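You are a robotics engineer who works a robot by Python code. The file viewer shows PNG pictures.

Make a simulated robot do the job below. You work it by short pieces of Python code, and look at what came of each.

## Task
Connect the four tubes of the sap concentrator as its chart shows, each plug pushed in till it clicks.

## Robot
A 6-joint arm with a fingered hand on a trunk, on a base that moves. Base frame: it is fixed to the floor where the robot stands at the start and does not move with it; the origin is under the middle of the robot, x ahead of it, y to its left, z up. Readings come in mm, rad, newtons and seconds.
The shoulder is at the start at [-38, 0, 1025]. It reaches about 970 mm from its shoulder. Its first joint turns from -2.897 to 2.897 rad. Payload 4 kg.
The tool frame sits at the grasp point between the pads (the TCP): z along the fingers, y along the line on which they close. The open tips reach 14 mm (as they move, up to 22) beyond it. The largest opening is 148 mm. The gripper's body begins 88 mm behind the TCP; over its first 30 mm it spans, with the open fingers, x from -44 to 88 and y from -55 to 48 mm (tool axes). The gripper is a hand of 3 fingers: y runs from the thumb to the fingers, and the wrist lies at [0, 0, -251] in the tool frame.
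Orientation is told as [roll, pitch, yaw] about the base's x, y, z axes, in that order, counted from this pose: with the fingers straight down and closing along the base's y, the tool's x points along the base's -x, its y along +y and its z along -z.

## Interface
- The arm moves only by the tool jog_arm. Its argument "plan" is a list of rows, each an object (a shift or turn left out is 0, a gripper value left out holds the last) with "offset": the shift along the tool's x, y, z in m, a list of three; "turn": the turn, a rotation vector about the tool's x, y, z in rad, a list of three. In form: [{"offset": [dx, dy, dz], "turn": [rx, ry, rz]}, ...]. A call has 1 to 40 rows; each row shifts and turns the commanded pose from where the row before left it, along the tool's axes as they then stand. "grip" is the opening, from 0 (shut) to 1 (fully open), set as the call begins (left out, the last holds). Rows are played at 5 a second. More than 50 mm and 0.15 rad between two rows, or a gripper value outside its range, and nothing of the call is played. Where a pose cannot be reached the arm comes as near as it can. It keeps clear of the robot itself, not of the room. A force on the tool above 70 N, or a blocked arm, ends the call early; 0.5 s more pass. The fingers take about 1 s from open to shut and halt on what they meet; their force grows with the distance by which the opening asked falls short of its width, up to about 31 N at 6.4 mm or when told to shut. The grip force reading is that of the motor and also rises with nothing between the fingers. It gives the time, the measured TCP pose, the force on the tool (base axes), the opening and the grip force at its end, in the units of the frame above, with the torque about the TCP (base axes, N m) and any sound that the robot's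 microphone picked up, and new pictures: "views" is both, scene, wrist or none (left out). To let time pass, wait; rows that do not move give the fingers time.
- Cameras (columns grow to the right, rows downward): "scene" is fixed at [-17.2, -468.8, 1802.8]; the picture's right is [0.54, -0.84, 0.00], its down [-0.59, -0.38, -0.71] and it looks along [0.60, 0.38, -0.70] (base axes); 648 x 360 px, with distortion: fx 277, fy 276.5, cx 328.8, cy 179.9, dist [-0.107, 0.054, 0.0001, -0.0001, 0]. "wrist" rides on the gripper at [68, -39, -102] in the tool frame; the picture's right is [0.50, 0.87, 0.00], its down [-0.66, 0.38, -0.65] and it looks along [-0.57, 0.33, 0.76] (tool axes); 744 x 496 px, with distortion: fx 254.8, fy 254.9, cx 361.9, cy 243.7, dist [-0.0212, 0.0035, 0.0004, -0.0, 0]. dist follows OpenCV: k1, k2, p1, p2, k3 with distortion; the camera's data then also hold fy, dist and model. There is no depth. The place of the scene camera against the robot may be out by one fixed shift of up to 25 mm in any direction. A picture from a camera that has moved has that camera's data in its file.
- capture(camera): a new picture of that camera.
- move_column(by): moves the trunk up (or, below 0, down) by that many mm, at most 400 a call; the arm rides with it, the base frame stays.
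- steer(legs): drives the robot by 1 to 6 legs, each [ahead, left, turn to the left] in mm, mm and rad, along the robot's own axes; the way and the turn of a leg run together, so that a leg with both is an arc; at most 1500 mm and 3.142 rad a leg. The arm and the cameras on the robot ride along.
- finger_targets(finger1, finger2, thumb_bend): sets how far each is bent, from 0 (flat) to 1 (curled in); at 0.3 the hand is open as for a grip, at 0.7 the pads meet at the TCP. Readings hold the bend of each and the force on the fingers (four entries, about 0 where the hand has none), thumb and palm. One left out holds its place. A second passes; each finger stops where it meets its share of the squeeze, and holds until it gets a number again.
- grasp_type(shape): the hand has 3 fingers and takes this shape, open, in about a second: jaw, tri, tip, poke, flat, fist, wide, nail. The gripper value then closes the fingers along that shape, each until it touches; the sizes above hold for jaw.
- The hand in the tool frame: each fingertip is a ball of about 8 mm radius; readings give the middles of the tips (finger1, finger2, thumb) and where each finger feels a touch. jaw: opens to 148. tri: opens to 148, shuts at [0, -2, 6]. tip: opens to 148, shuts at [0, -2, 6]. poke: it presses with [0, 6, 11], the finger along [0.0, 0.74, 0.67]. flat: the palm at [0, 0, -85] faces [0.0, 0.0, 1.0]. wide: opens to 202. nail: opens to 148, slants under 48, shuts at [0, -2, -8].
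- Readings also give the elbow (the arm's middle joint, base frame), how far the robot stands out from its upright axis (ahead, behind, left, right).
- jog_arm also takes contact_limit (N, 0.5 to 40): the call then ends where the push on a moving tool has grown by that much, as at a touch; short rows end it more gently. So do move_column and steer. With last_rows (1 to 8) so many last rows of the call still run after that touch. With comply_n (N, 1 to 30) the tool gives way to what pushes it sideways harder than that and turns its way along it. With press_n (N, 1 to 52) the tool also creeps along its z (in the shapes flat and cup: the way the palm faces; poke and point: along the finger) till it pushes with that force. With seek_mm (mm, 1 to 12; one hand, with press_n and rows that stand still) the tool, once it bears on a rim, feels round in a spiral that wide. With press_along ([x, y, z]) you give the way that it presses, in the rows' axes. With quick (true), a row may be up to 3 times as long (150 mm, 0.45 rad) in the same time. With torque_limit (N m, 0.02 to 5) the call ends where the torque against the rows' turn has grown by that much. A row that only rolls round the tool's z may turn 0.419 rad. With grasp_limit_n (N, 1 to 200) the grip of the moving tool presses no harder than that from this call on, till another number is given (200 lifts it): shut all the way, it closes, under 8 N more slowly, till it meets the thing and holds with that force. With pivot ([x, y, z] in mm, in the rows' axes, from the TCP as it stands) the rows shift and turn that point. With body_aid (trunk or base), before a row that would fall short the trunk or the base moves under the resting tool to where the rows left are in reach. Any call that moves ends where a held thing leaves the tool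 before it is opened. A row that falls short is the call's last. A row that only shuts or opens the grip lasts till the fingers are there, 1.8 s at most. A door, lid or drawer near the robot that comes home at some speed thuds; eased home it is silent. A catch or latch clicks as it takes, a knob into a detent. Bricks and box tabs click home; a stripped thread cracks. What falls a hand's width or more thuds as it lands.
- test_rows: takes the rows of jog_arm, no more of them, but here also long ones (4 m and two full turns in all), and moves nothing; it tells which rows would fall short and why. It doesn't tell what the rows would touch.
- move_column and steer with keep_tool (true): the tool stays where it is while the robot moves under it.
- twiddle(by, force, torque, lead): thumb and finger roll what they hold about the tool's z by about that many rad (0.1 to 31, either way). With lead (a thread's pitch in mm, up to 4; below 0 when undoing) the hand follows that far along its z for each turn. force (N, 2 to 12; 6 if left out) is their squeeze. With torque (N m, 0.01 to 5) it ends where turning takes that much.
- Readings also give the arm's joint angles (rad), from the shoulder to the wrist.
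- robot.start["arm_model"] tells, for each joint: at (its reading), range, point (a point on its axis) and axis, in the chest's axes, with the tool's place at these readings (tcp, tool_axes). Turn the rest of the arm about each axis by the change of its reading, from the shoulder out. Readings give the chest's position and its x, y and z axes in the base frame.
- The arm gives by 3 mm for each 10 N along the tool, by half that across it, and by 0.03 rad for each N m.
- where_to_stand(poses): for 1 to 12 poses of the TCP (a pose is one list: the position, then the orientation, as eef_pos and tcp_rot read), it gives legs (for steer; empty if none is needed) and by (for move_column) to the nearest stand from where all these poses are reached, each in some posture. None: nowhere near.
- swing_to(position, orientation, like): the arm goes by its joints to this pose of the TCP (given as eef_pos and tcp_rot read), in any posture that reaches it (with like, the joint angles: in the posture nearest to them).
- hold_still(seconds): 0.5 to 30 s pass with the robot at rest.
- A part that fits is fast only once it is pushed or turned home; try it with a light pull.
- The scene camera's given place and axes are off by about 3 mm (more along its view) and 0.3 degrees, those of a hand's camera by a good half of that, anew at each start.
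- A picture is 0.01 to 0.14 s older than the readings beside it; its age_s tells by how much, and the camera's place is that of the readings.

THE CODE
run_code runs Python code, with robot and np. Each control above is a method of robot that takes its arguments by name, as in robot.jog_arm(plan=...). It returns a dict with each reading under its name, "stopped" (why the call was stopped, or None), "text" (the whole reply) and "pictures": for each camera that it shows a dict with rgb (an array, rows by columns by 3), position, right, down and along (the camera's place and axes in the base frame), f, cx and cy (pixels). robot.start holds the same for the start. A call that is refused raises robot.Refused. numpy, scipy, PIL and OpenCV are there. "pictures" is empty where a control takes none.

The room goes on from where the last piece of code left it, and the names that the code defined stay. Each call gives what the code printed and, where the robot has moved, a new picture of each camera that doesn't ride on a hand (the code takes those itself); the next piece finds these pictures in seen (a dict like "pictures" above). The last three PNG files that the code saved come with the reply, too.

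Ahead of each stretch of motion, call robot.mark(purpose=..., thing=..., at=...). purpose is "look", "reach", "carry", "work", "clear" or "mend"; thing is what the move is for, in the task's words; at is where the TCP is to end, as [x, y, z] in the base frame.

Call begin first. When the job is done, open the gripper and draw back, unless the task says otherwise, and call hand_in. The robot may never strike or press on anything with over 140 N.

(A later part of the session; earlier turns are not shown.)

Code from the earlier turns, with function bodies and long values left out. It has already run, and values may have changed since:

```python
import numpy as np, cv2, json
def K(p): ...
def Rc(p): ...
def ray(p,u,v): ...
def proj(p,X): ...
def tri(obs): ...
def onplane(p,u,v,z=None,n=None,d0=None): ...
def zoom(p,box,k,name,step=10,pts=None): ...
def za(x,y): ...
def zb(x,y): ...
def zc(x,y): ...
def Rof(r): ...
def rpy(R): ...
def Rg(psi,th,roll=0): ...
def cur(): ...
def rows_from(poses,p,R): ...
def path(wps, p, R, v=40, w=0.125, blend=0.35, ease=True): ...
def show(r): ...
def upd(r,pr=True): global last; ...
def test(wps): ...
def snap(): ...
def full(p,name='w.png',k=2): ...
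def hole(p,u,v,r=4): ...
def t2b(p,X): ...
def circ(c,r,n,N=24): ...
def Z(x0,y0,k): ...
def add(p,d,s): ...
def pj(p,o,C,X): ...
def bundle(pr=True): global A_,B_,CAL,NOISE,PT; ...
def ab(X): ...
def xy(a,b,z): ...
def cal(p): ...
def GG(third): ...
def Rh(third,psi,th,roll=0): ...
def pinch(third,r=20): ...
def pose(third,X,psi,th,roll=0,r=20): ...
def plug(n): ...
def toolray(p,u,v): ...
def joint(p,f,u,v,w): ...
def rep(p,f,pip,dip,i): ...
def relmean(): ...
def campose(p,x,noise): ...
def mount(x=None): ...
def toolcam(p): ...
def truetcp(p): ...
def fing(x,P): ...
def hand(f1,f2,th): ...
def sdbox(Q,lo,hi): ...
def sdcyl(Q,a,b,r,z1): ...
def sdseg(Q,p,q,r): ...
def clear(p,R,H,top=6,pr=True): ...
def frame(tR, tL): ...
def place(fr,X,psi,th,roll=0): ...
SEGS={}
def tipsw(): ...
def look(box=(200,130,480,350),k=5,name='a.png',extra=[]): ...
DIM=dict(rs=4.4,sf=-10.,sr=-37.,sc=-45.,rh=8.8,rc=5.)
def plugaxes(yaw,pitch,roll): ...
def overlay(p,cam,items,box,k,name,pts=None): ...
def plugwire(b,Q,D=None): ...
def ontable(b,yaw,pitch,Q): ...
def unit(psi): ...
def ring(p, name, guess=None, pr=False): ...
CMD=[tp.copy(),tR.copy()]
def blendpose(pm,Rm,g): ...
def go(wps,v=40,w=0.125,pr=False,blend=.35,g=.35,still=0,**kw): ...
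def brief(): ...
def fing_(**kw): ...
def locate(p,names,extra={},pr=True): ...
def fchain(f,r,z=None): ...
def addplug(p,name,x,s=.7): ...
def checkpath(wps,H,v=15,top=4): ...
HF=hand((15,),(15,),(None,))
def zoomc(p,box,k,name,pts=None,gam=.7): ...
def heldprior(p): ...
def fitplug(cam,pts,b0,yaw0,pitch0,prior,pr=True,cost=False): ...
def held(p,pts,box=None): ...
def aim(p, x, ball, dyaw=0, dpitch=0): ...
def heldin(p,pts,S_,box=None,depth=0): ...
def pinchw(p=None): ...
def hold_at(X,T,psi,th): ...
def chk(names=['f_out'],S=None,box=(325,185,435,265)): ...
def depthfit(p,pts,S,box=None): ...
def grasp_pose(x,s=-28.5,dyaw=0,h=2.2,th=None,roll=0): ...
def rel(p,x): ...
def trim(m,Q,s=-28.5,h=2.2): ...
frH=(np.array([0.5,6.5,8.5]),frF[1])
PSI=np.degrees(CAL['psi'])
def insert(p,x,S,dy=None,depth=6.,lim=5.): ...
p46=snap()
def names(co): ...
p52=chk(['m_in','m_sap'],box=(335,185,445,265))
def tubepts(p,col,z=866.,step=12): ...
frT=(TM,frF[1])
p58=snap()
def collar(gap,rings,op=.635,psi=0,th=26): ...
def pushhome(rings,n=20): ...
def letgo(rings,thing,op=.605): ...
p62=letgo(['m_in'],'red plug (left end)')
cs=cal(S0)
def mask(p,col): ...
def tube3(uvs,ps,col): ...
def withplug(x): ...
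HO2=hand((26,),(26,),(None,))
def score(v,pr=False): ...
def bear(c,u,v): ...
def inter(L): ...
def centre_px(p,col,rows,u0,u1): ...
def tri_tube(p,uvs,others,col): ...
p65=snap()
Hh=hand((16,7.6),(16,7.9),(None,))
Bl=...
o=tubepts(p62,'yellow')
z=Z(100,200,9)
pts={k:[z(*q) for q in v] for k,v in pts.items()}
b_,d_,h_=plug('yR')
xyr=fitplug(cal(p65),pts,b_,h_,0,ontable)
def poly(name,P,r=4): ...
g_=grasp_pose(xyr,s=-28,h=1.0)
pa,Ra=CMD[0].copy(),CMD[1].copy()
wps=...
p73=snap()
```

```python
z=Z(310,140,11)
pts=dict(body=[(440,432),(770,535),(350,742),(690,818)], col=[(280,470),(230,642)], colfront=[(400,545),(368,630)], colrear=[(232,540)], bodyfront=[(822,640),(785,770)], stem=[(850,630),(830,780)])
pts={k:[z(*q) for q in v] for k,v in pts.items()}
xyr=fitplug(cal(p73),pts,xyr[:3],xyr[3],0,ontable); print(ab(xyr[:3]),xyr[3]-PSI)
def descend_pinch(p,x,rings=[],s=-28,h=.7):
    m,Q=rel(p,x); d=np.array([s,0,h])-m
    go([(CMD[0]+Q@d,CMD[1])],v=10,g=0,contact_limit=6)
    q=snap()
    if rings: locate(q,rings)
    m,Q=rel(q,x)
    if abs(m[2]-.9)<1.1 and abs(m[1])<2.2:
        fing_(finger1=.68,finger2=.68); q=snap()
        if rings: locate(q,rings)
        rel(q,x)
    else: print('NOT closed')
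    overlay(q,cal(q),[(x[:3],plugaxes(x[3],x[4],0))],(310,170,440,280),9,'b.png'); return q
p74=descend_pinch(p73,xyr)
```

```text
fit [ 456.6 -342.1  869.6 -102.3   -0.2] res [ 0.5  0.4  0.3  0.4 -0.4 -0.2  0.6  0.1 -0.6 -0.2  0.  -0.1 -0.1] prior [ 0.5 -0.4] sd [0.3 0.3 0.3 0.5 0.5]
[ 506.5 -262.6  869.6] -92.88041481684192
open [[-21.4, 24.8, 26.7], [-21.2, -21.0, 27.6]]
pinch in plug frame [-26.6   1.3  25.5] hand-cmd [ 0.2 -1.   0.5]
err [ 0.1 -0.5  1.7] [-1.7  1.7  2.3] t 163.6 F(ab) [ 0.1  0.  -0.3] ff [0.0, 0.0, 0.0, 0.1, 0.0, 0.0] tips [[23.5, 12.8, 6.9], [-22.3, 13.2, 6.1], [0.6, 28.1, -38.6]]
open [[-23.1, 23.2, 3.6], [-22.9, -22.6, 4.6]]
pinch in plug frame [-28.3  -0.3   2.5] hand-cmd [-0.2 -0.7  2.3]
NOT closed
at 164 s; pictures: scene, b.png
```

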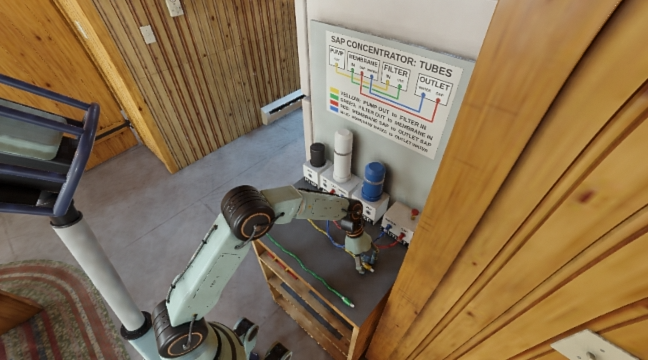

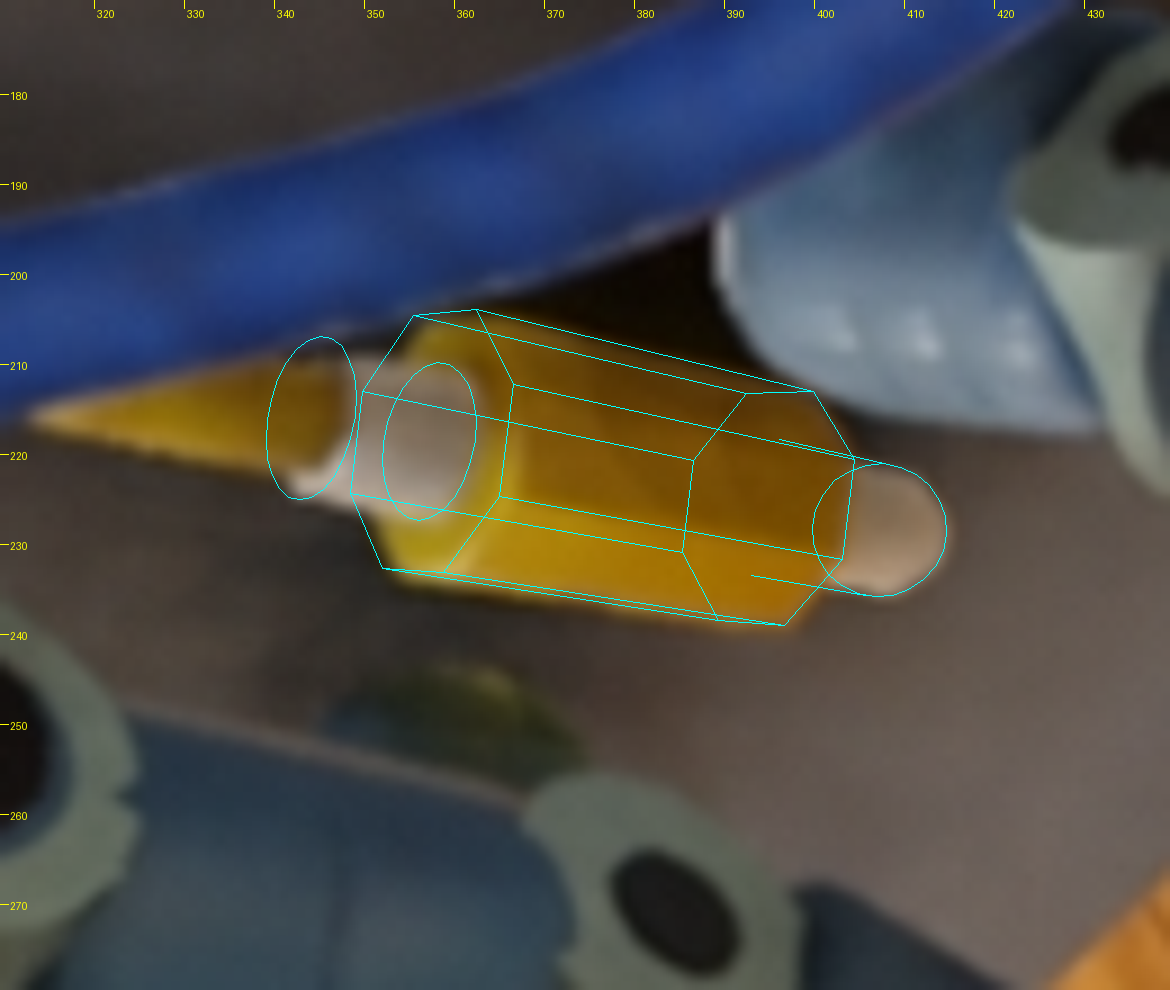

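```python
go([(CMD[0]+[0,0,-1.5],CMD[1])],v=4,g=0)
q=snap(); rel(q,xyr)
fing_(finger1=.68,finger2=.68)
p74=snap(); rel(p74,xyr); overlay(p74,cal(p74),[(xyr[:3],plugaxes(xyr[3],xyr[4],0))],(310,170,440,280),9,'b.png')
```

```text
err [ 0.4 -0.2  1.1] [-1.7  1.7  2.3] t 164.0 F(ab) [-1.  -0.3 -0.8] ff [0.0, 0.0, 0.1, 0.0, 0.0, 0.0] tips [[23.5, 12.8, 6.9], [-22.3, 13.2, 6.1], [0.6, 28.1, -38.6]]
open [[-23.7, 22.9, 0.7], [-23.4, -22.9, 1.6]]
pinch in plug frame [-28.9  -0.6  -0.5] hand-cmd [-0.4 -0.1  0.8]
t 165.3 F(ab) [-0.8 -1.7  4.4] ff [10.7, 16.4, 0.0, 0.0, 0.0, 0.0] tips [[13.0, 4.1, 8.4], [-11.5, 4.9, 6.9], [0.6, 28.1, -38.6]]
   >> touch: [[7.7, 3.5, 7.0], [-10.8, 3.0, 10.8], -]
   bend [0.67, 0.67, 1.0]
open [[-29.6, 12.7, -0.3], [-29.4, -11.8, 1.4]]
pinch in plug frame [-27.3  -0.3   3.2] hand-cmd [-0.1 -1.6  4.4]
at 165 s; pictures: scene, b.png
```

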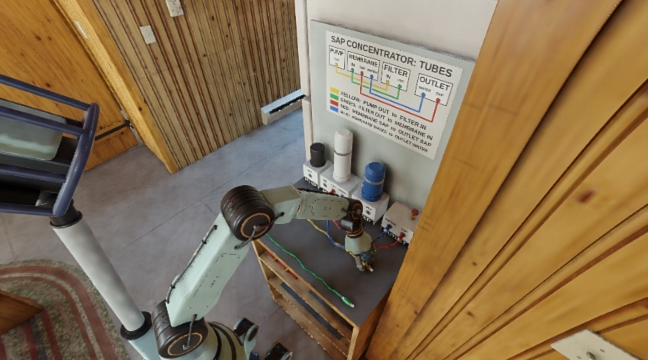

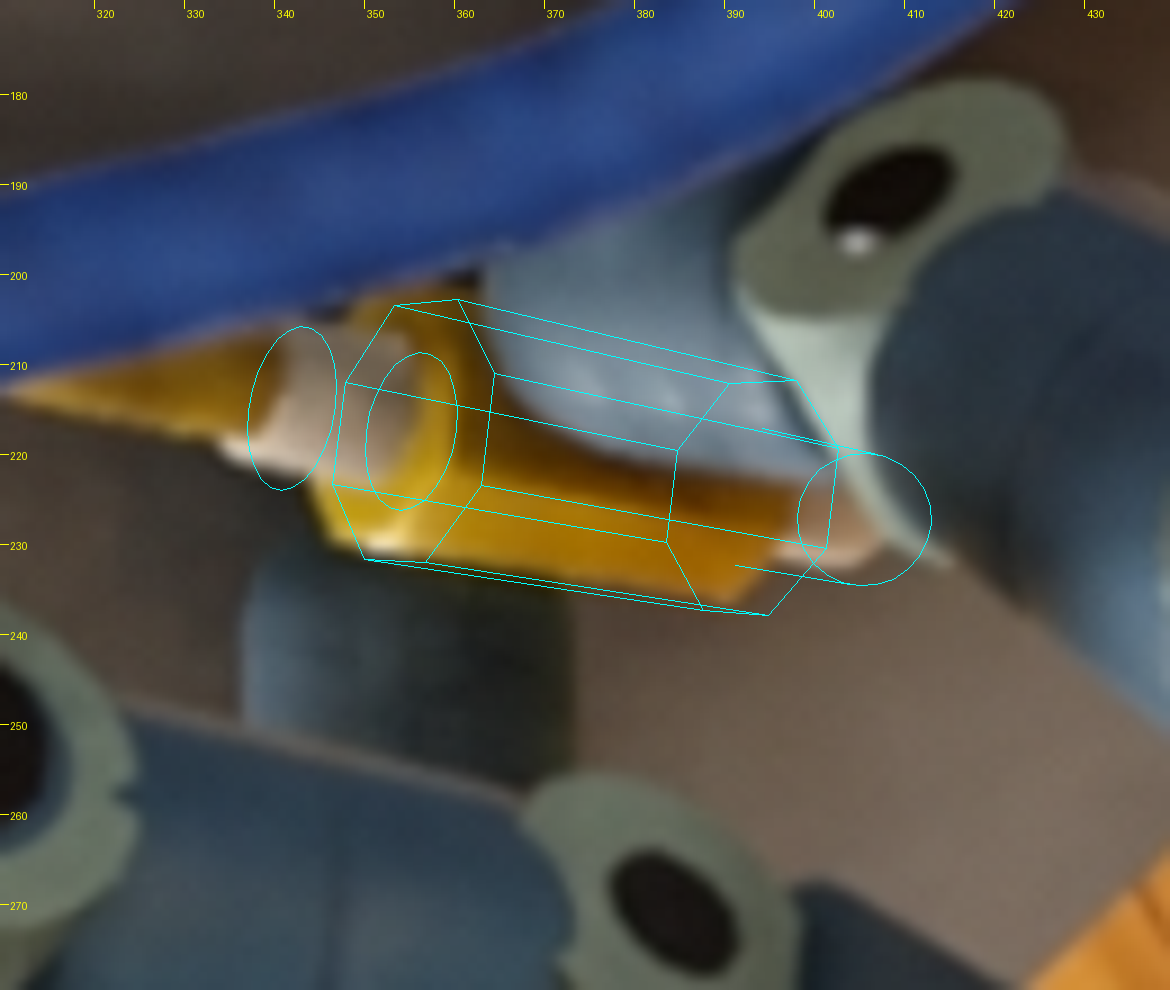

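```python
S_=PT['f_in']
pa,Ra=CMD[0].copy(),CMD[1].copy()
wps=[(pa+[0,0,16],Ra),place(frH,xy(470,-256,883),PSI-88,22),place(frH,xy(420,-256,888),PSI-70,22),place(frH,xy(432,-205,925),PSI-42,21),place(frH,xy(480,-145,955),PSI-20,21)]
wps2=[place(frH,xy(540,-85,960),PSI-6,21),place(frH,xy(592,-59,936),PSI,21),place(frH,S_-45*A_+[0,0,2],PSI,21)]
checkpath(wps+wps2,HF,top=8)
print(robot.test_rows(plan=rows_from(wps+wps2,*CMD))['text'][:100])
robot.mark(purpose='carry',thing='yellow plug (right end) to FILTER IN',at=list(wps2[-1][0]))
go(wps,v=20,w=.11)
p75=snap(); full(p75)
sc=robot.capture(camera='scene')['pictures']['scene']; zoom(sc,(250,170,420,310),7,'b.png',step=20)
```

```text
[(10.6, 'f1', 'table'), (10.6, 'f2', 'table'), (14.4, 'th', 'blue_5'), (14.9, 'th', 'blue_6'), (22.7, 'th', 'blue_4'), (24.6, 'f1', 'blue_6'), (24.6, 'f1', 'blue_7'), (26.0, 'f1', 'red_5')]
every row is in reach
fingertips at the last pose, as now bent (base frame): [[613.0, -147.0, 924.0]
err [ 0.2 -0.6 -1. ] [-2.5 -0.3  4.5] t 169.0 F(ab) [-1.1 -0.2 -1. ] ff [12.2, 12.5, 0.0, 0.0, 0.0, 0.1] tips [[9.2, 10.0, 6.0], [-16.1, 6.5, 9.0], [0.6, 28.1, -38.6]]
   >> touch: [[5.4, 8.1, 6.6], [-10.2, 6.8, 7.1], -]
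at 170 s; pictures: scene, w.png, b.png
```

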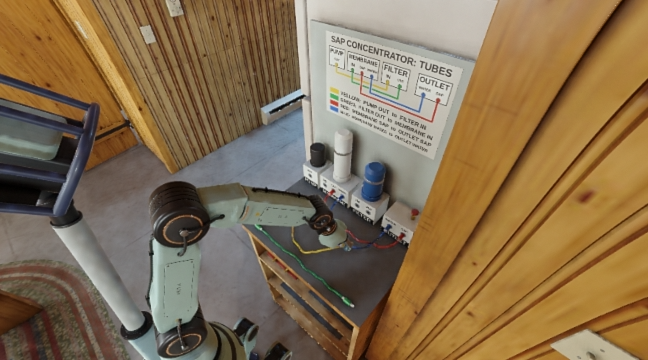

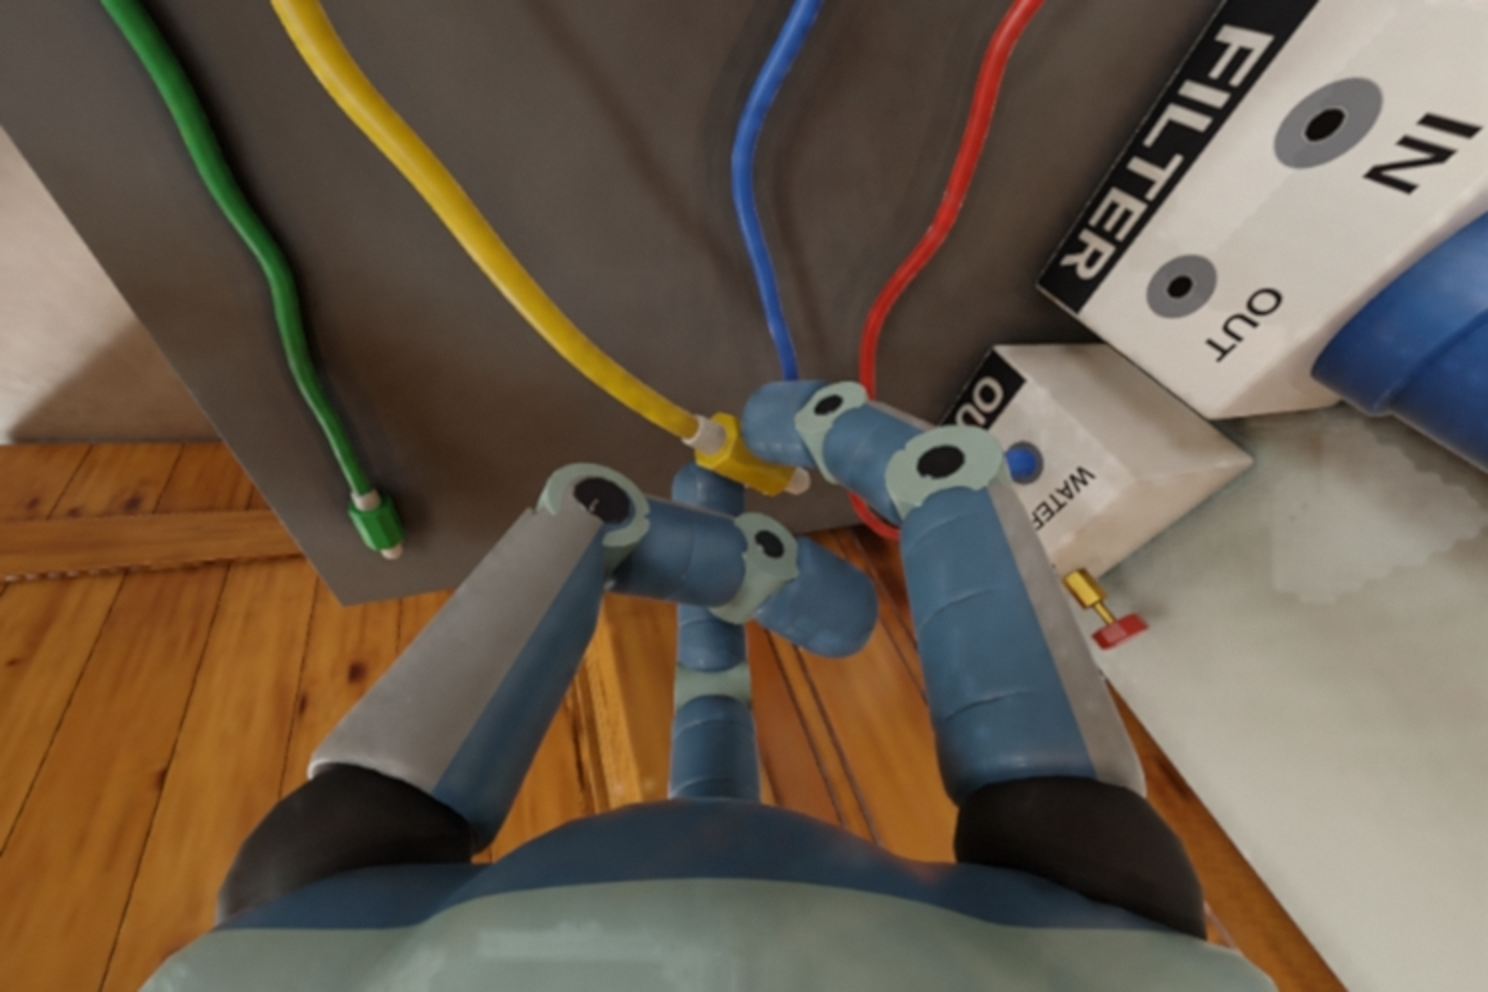

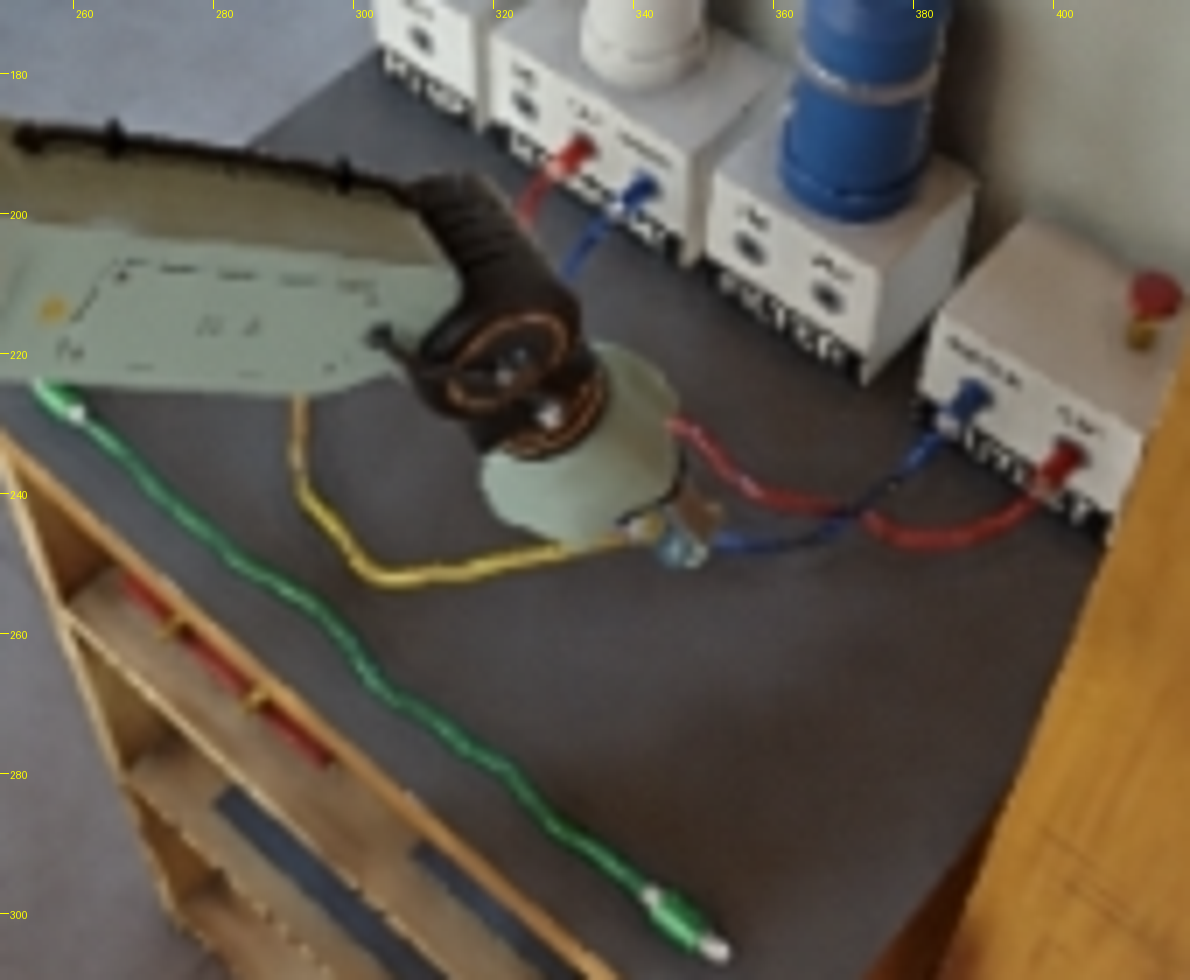

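```python
go(wps2,v=20,w=.10)
p76=snap(); full(p76)
sc=robot.capture(camera='scene')['pictures']['scene']; zoom(sc,(250,160,420,300),7,'b.png',step=20)
for n in ('m_wat','m_sap','m_in','f_out'):
    try: ring(p76,n,pr=True)
    except Exception as e: print(n,'x')
zoomc(p76,(325,185,435,265),12,'a.png',pts=proj(cal(p76),[S_]))
```

```text
err [0.7 1.6 0.3] [ 3.5  3.  -4.6] t 172.4 F(ab) [-0.3  0.6 -0.2] ff [12.1, 12.2, 0.0, 0.0, 0.1, 0.0] tips [[8.2, 10.8, 5.7], [-16.2, 4.9, 7.9], [0.6, 28.1, -38.6]]
   >> touch: [[4.8, 9.0, 6.9], [-10.9, 7.1, 7.7], -]
m_wat n 32 r 12.0 rms 0.01 off [ 0.   0.5 -0.8]
m_sap n 19 r 11.99 rms 0.04 off [ 0.   0.6 -0.9]
m_in x
f_out x
at 172 s; pictures: scene, w.png, b.png, a.png
```

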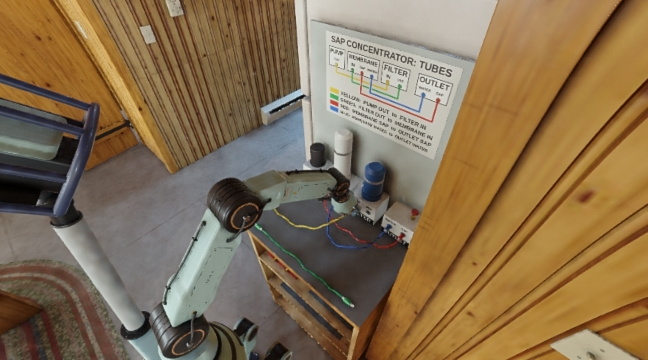

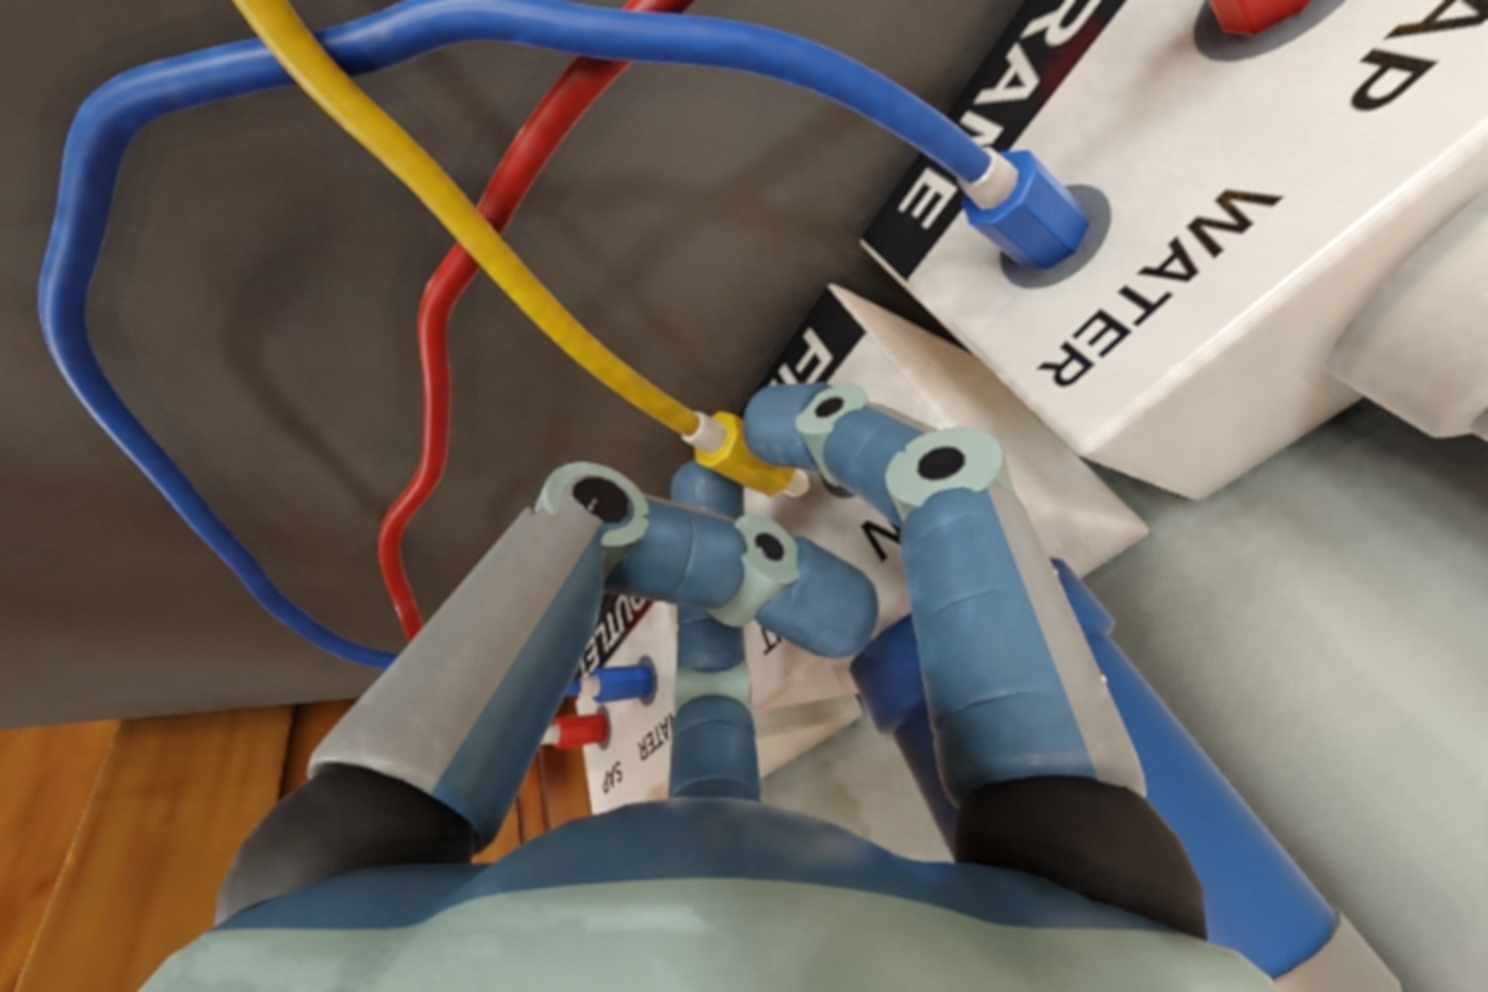

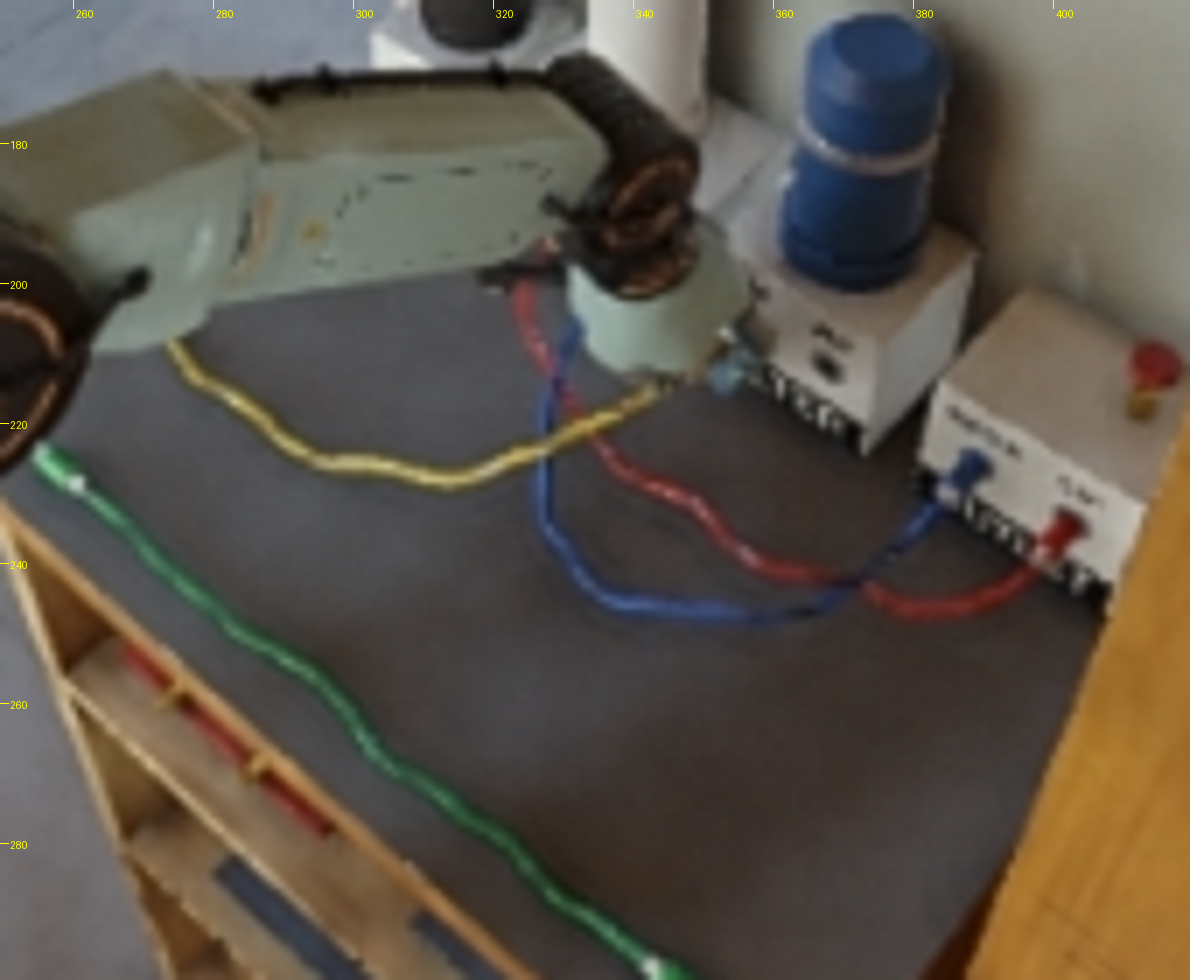

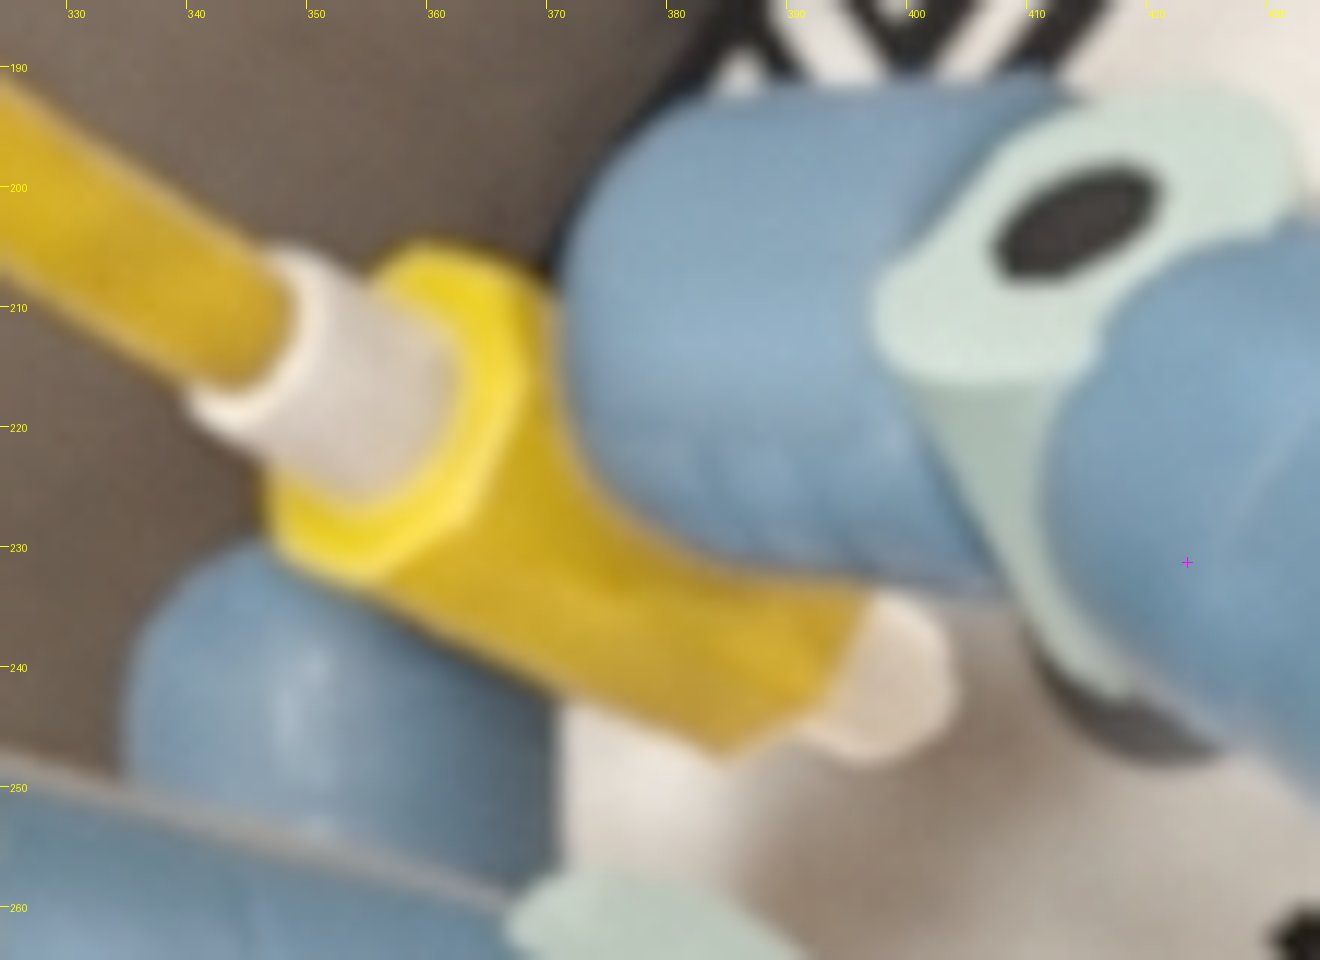

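```python
locate(p76,['m_wat','m_sap'])
z=Z(325,185,12)
pts=dict(body=[(400,612),(700,750)], col=[(340,268),(235,448)], colfront=[(462,385),(420,485)], colrear=[(288,345)], bodyfront=[(862,620),(825,700)], ball=[(870,767),(957,690),(925,610)])
pts={k:[z(*q) for q in v] for k,v in pts.items()}
xh=held(p76,pts,(325,185,435,265))
print(ab(xh[:3]-S_))
z=Z(250,160,7)
for q in [(172,343),(195,378),(240,403),(320,462),(380,466),(440,482)]: print(ab(onplane(cs,*z(*q),z=866)))
```

```text
loc [ 0.3 -0.4  0.5] [-0.  -0.4 -0.4] res [-0.2  0.   0.2  0.1]
fit [ 640.5 -175.1  923.6  -23.8    2.8] res [-0.2 -0.5 -0.3 -0.3  0.4  0.7 -0.8 -0.3 -0.   0.3 -0.  -0.1] prior [-1.   2.   0.2] sd [0.5 0.5 0.5 0.4 0.6]
ball [660.5 -67.8 923.6] yaw vs panel -14.4 pitch 2.8 tips in plug frame [[-28.6, 11.9, 5.5], [-27.5, -13.0, 1.2]]
[-16.1 -10.2   2.7]
[464.6 222.  866. ]
[455.8 190.5 866. ]
[461.2 155.7 866. ]
[463.1  88.2 866. ]
[484.4  60.  866. ]
[499.4  25.9 866. ]
at 172 s; pictures: b.png
```

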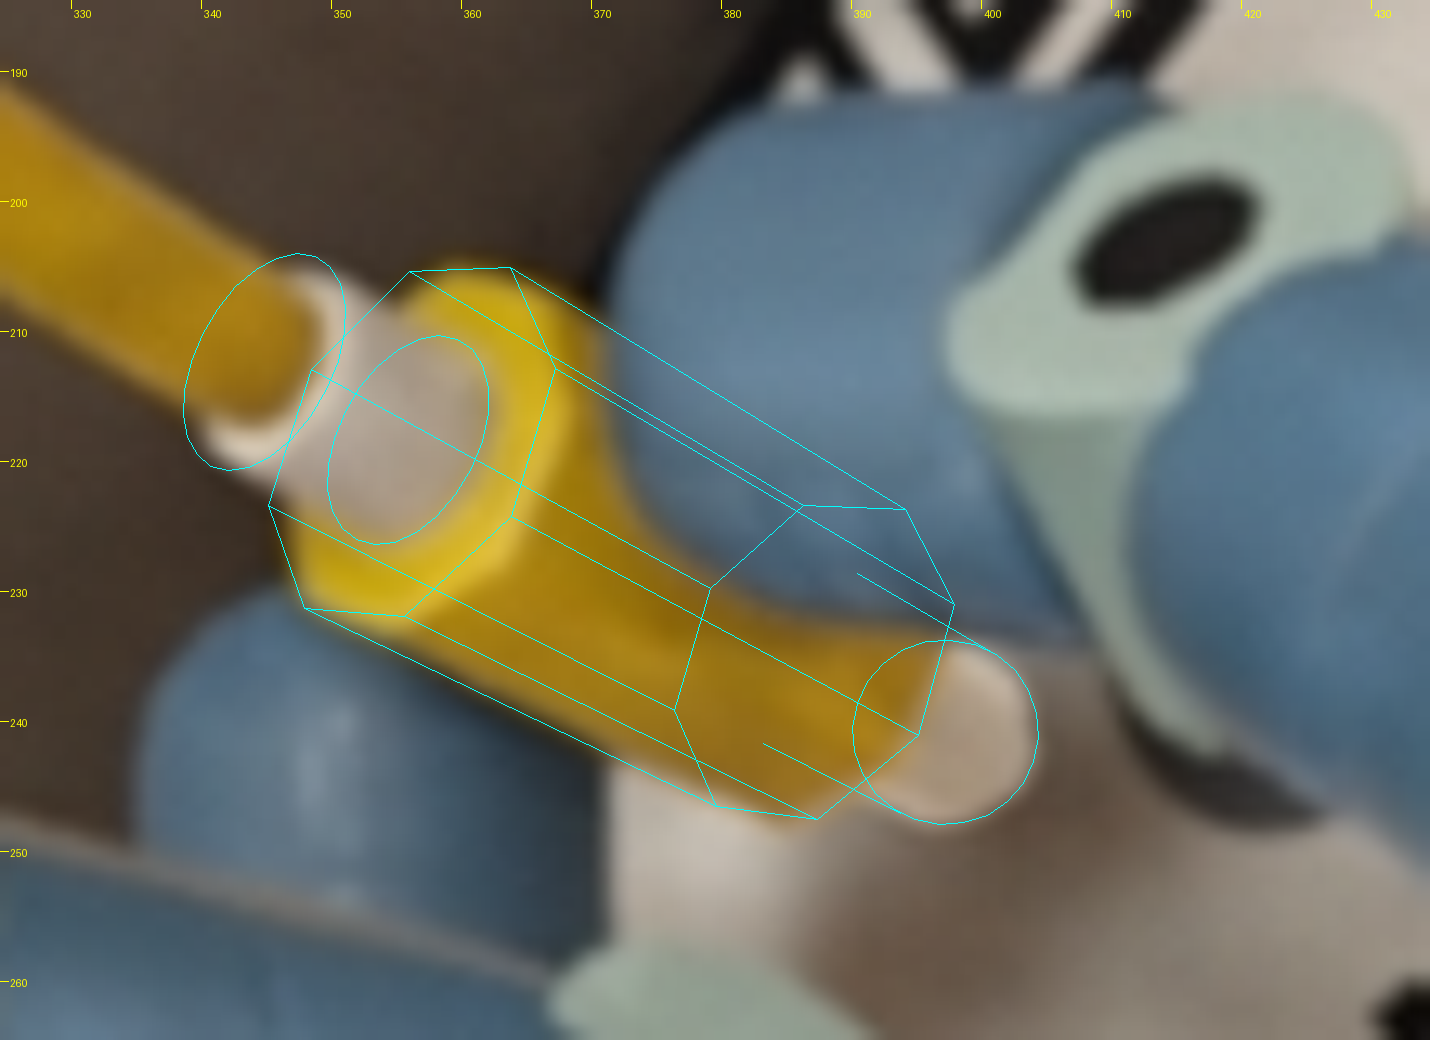

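```python
wa=aim(p76,xh,S_-8*A_+1*B_,6,0); wb=aim(p76,xh,S_+1.5*A_,6,0)
for w_ in (wa,wb): clear(*w_,Hh,top=4)
robot.mark(purpose='work',thing='yellow plug into FILTER IN',at=list(wb[0]+6*A_))
go([wa,wb],v=4,w=.04,contact_limit=4,g=0)
p77=chk(['m_wat','m_sap'])
```

```text
[(19.1, 'f2', 'filt'), (23.4, 'f1', 'bl1'), (24.2, 'th', 'filt'), (26.2, 'f1', 'memb')]
[(9.6, 'f2', 'filt'), (14.9, 'th', 'filt'), (17.1, 'f1', 'filt'), (17.2, 'f1', 'memb')]
err [-0.5  0.   1. ] [ 2.   1.2 -5.7] t 174.1 F(ab) [-1.5  0.8 -0.2] ff [12.3, 11.1, 0.1, 0.0, 0.0, 0.0] tips [[8.2, 10.8, 5.7], [-15.2, 4.2, 6.8], [0.6, 28.1, -38.6]]
   >> touch: [[3.6, 9.2, 8.1], [-10.1, 5.8, 8.2], -]
hand-cmd [-0.1  0.5  0.6] pinch-socket [-27.6   4.2   1. ] moment [0.04, 0.02, 0.03]
at 174 s; pictures: scene, a.png
```

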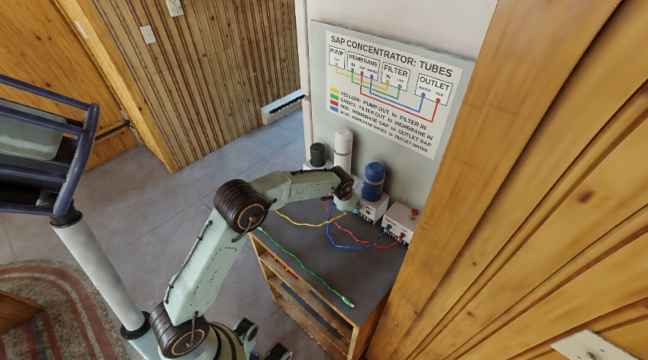

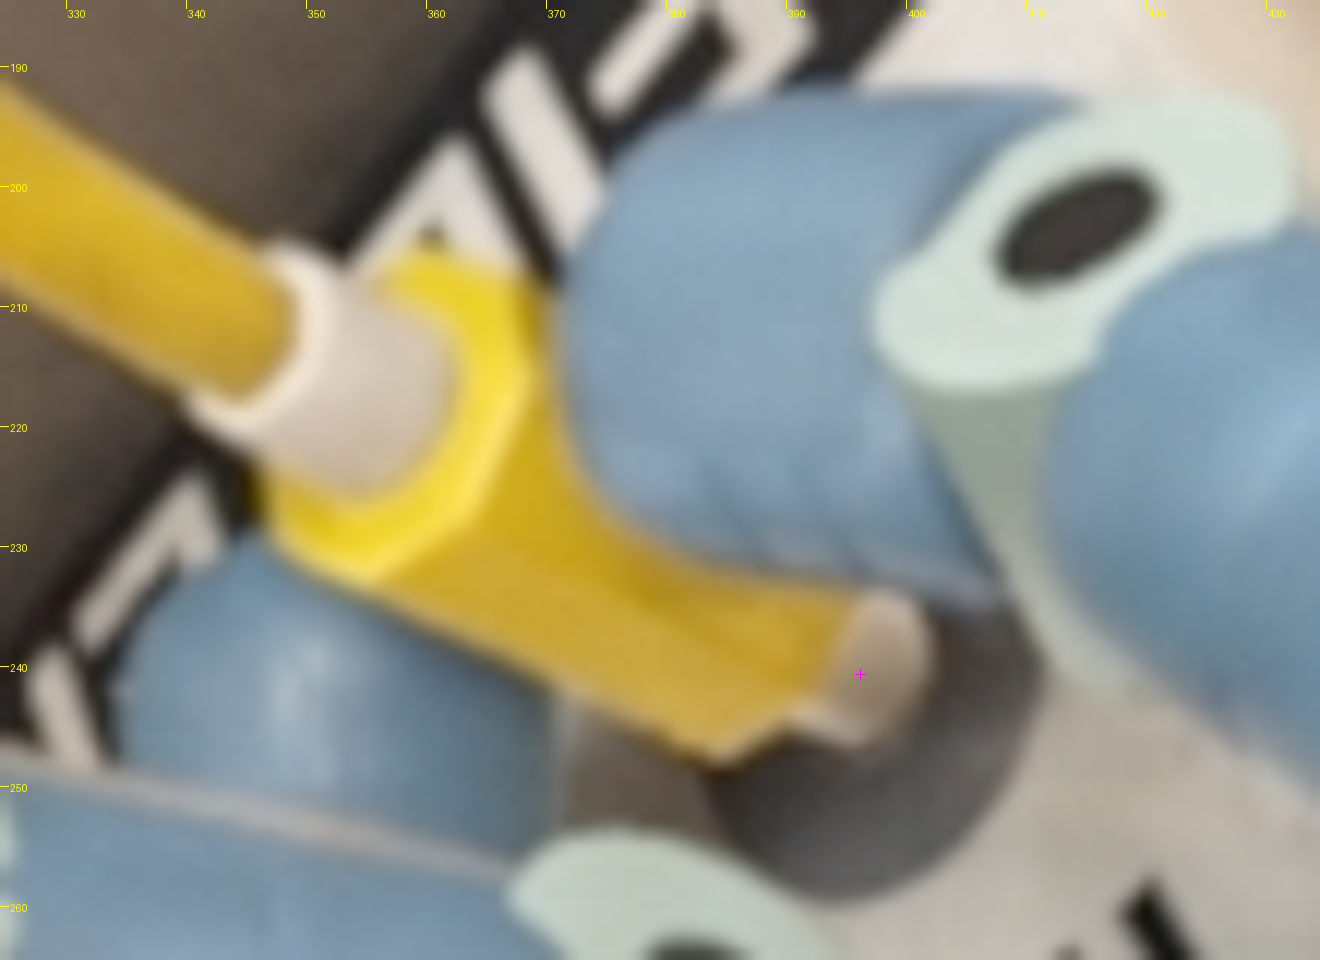

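```python
Th=pinchw(p77)[1]
wc1=hold_at(S_-25*A_-.3*B_+[0,0,1.6],Th,PSI+4,22); wc2=hold_at(S_-19*A_-.3*B_+[0,0,1.6],Th,PSI+3,23)
clear(*wc2,Hh,top=3)
go([wc1,wc2],v=2.5,w=.025,contact_limit=6.5,g=0)
p78=chk(['m_wat','m_sap'])
```

```text
[(3.1, 'f2', 'filt'), (6.9, 'f1', 'filt'), (8.9, 'th', 'filt')]
err [-2.3  1.7  1.2] [7.2 1.6 5. ] t 175.8 F(ab) [-4.8  1.8 -0.6] ff [13.3, 12.2, 0.0, 0.0, 0.0, 0.0] tips [[9.2, 7.2, 5.8], [-14.2, 3.6, 7.2], [0.6, 28.1, -38.6]]
   >> touch: [[4.4, 6.2, 6.8], [-8.8, 3.7, 6.8], -]
hand-cmd [-1.3  0.7  0.9] pinch-socket [-22.2   1.4   1.5] moment [0.01, 0.04, 0.04]
at 176 s; pictures: scene, a.png
```

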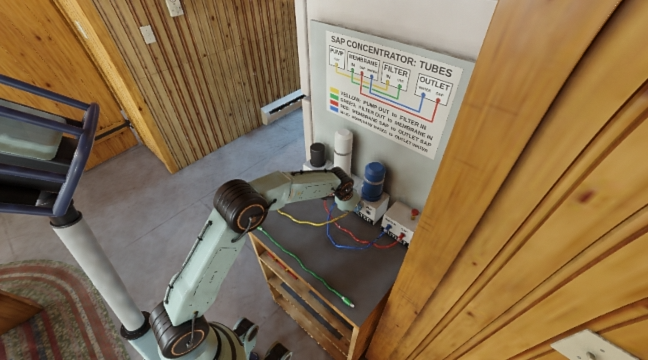

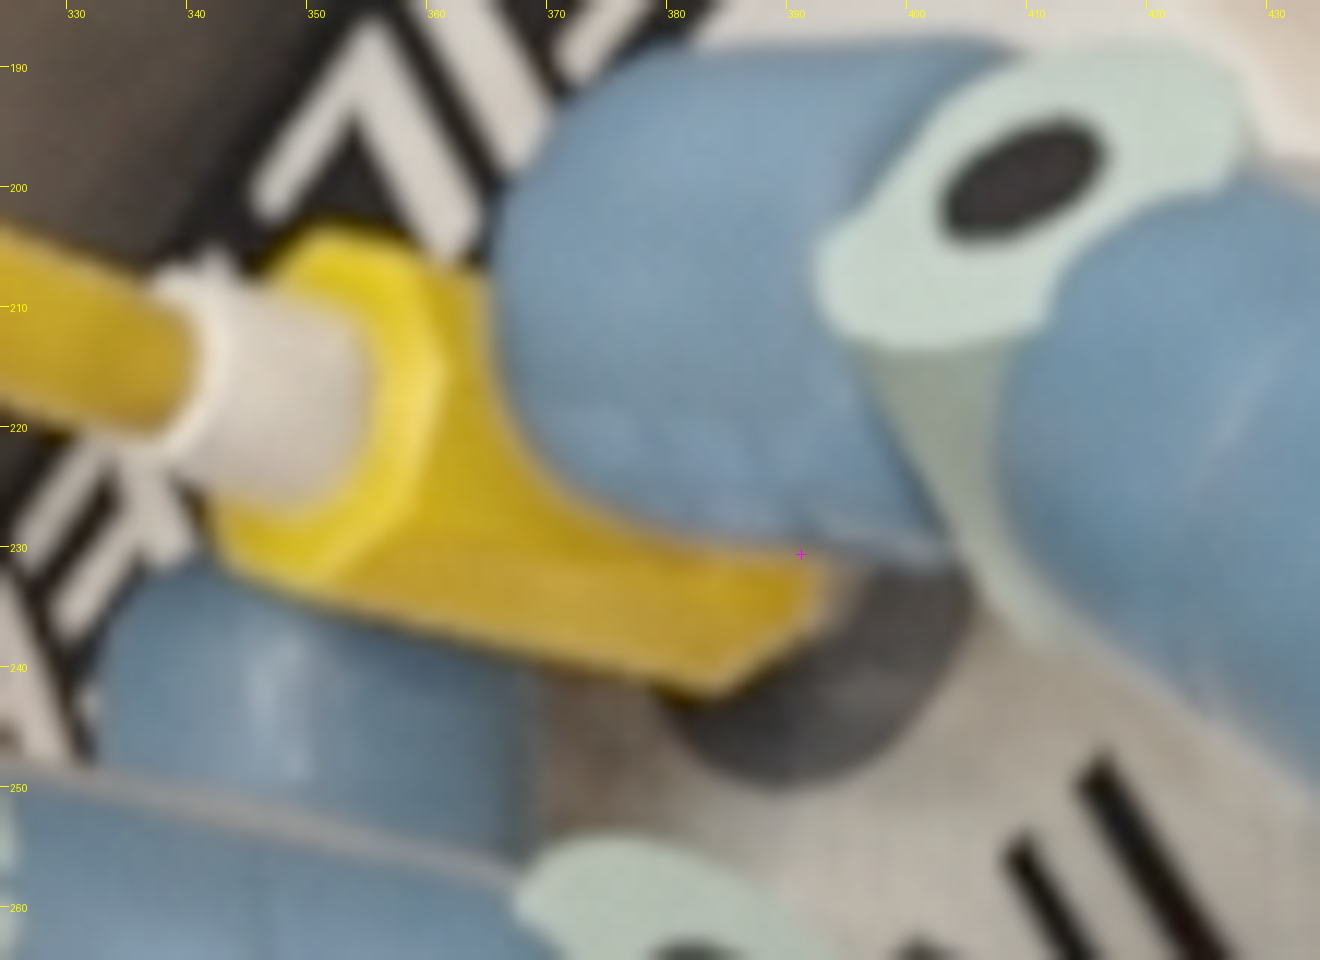

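```python
z=Z(325,185,12)
pts=dict(body=[(340,603),(690,692)], col=[(260,285),(200,492)], colfront=[(372,390),(335,490)], colrear=[(195,360)], bodyfront=[(822,590),(790,645)])
pts={k:[z(*q) for q in v] for k,v in pts.items()}
xd=depthfit(p78,pts,S_); gap=-(xd[:3]-S_)@A_-DIM['sf']
if gap<6.6: p79=collar(gap,['m_wat','m_sap'])
```

```text
fit [ 663.1 -168.7  920.9  -11.4    0.9] res [-0.1  0.1 -0.1 -0.2  0.3  0.4 -0.5 -0.2 -0. ] prior [-0.  -0.1 -1.   0.5] sd [0.5 0.3 0.3 0.7 0.8]
ball-socket [ 5.1 -0.2  0.1] yaw -1.9739629554931284 pitch 0.9121535145854196 gap body-face 5.405722020768762
t 176.9 F(ab) [-1.   0.4 -0.1] ff [0.0, 0.0, 0.1, 0.0, 0.1, 0.0] tips [[20.0, 11.0, 6.0], [-18.8, 10.2, 6.5], [0.7, 27.7, -39.6]]
   bend [0.63, 0.63, 1.0]
err [-0.9 -0.4  1.4] [1.6 3.6 5.4] t 178.0 F(ab) [ 0.8 -0.2  0.9] ff [0.0, 0.1, 0.1, 0.0, 0.0, 0.1] tips [[17.2, 10.4, 5.2], [-18.8, 10.2, 6.5], [0.7, 27.7, -39.6]]
hand-cmd [ 0.  -0.8  1. ] pinch-socket [-36.3  -1.6   2.3] moment [-0.02, 0.0, 0.01]
at 178 s; pictures: scene, a.png, b.png
```

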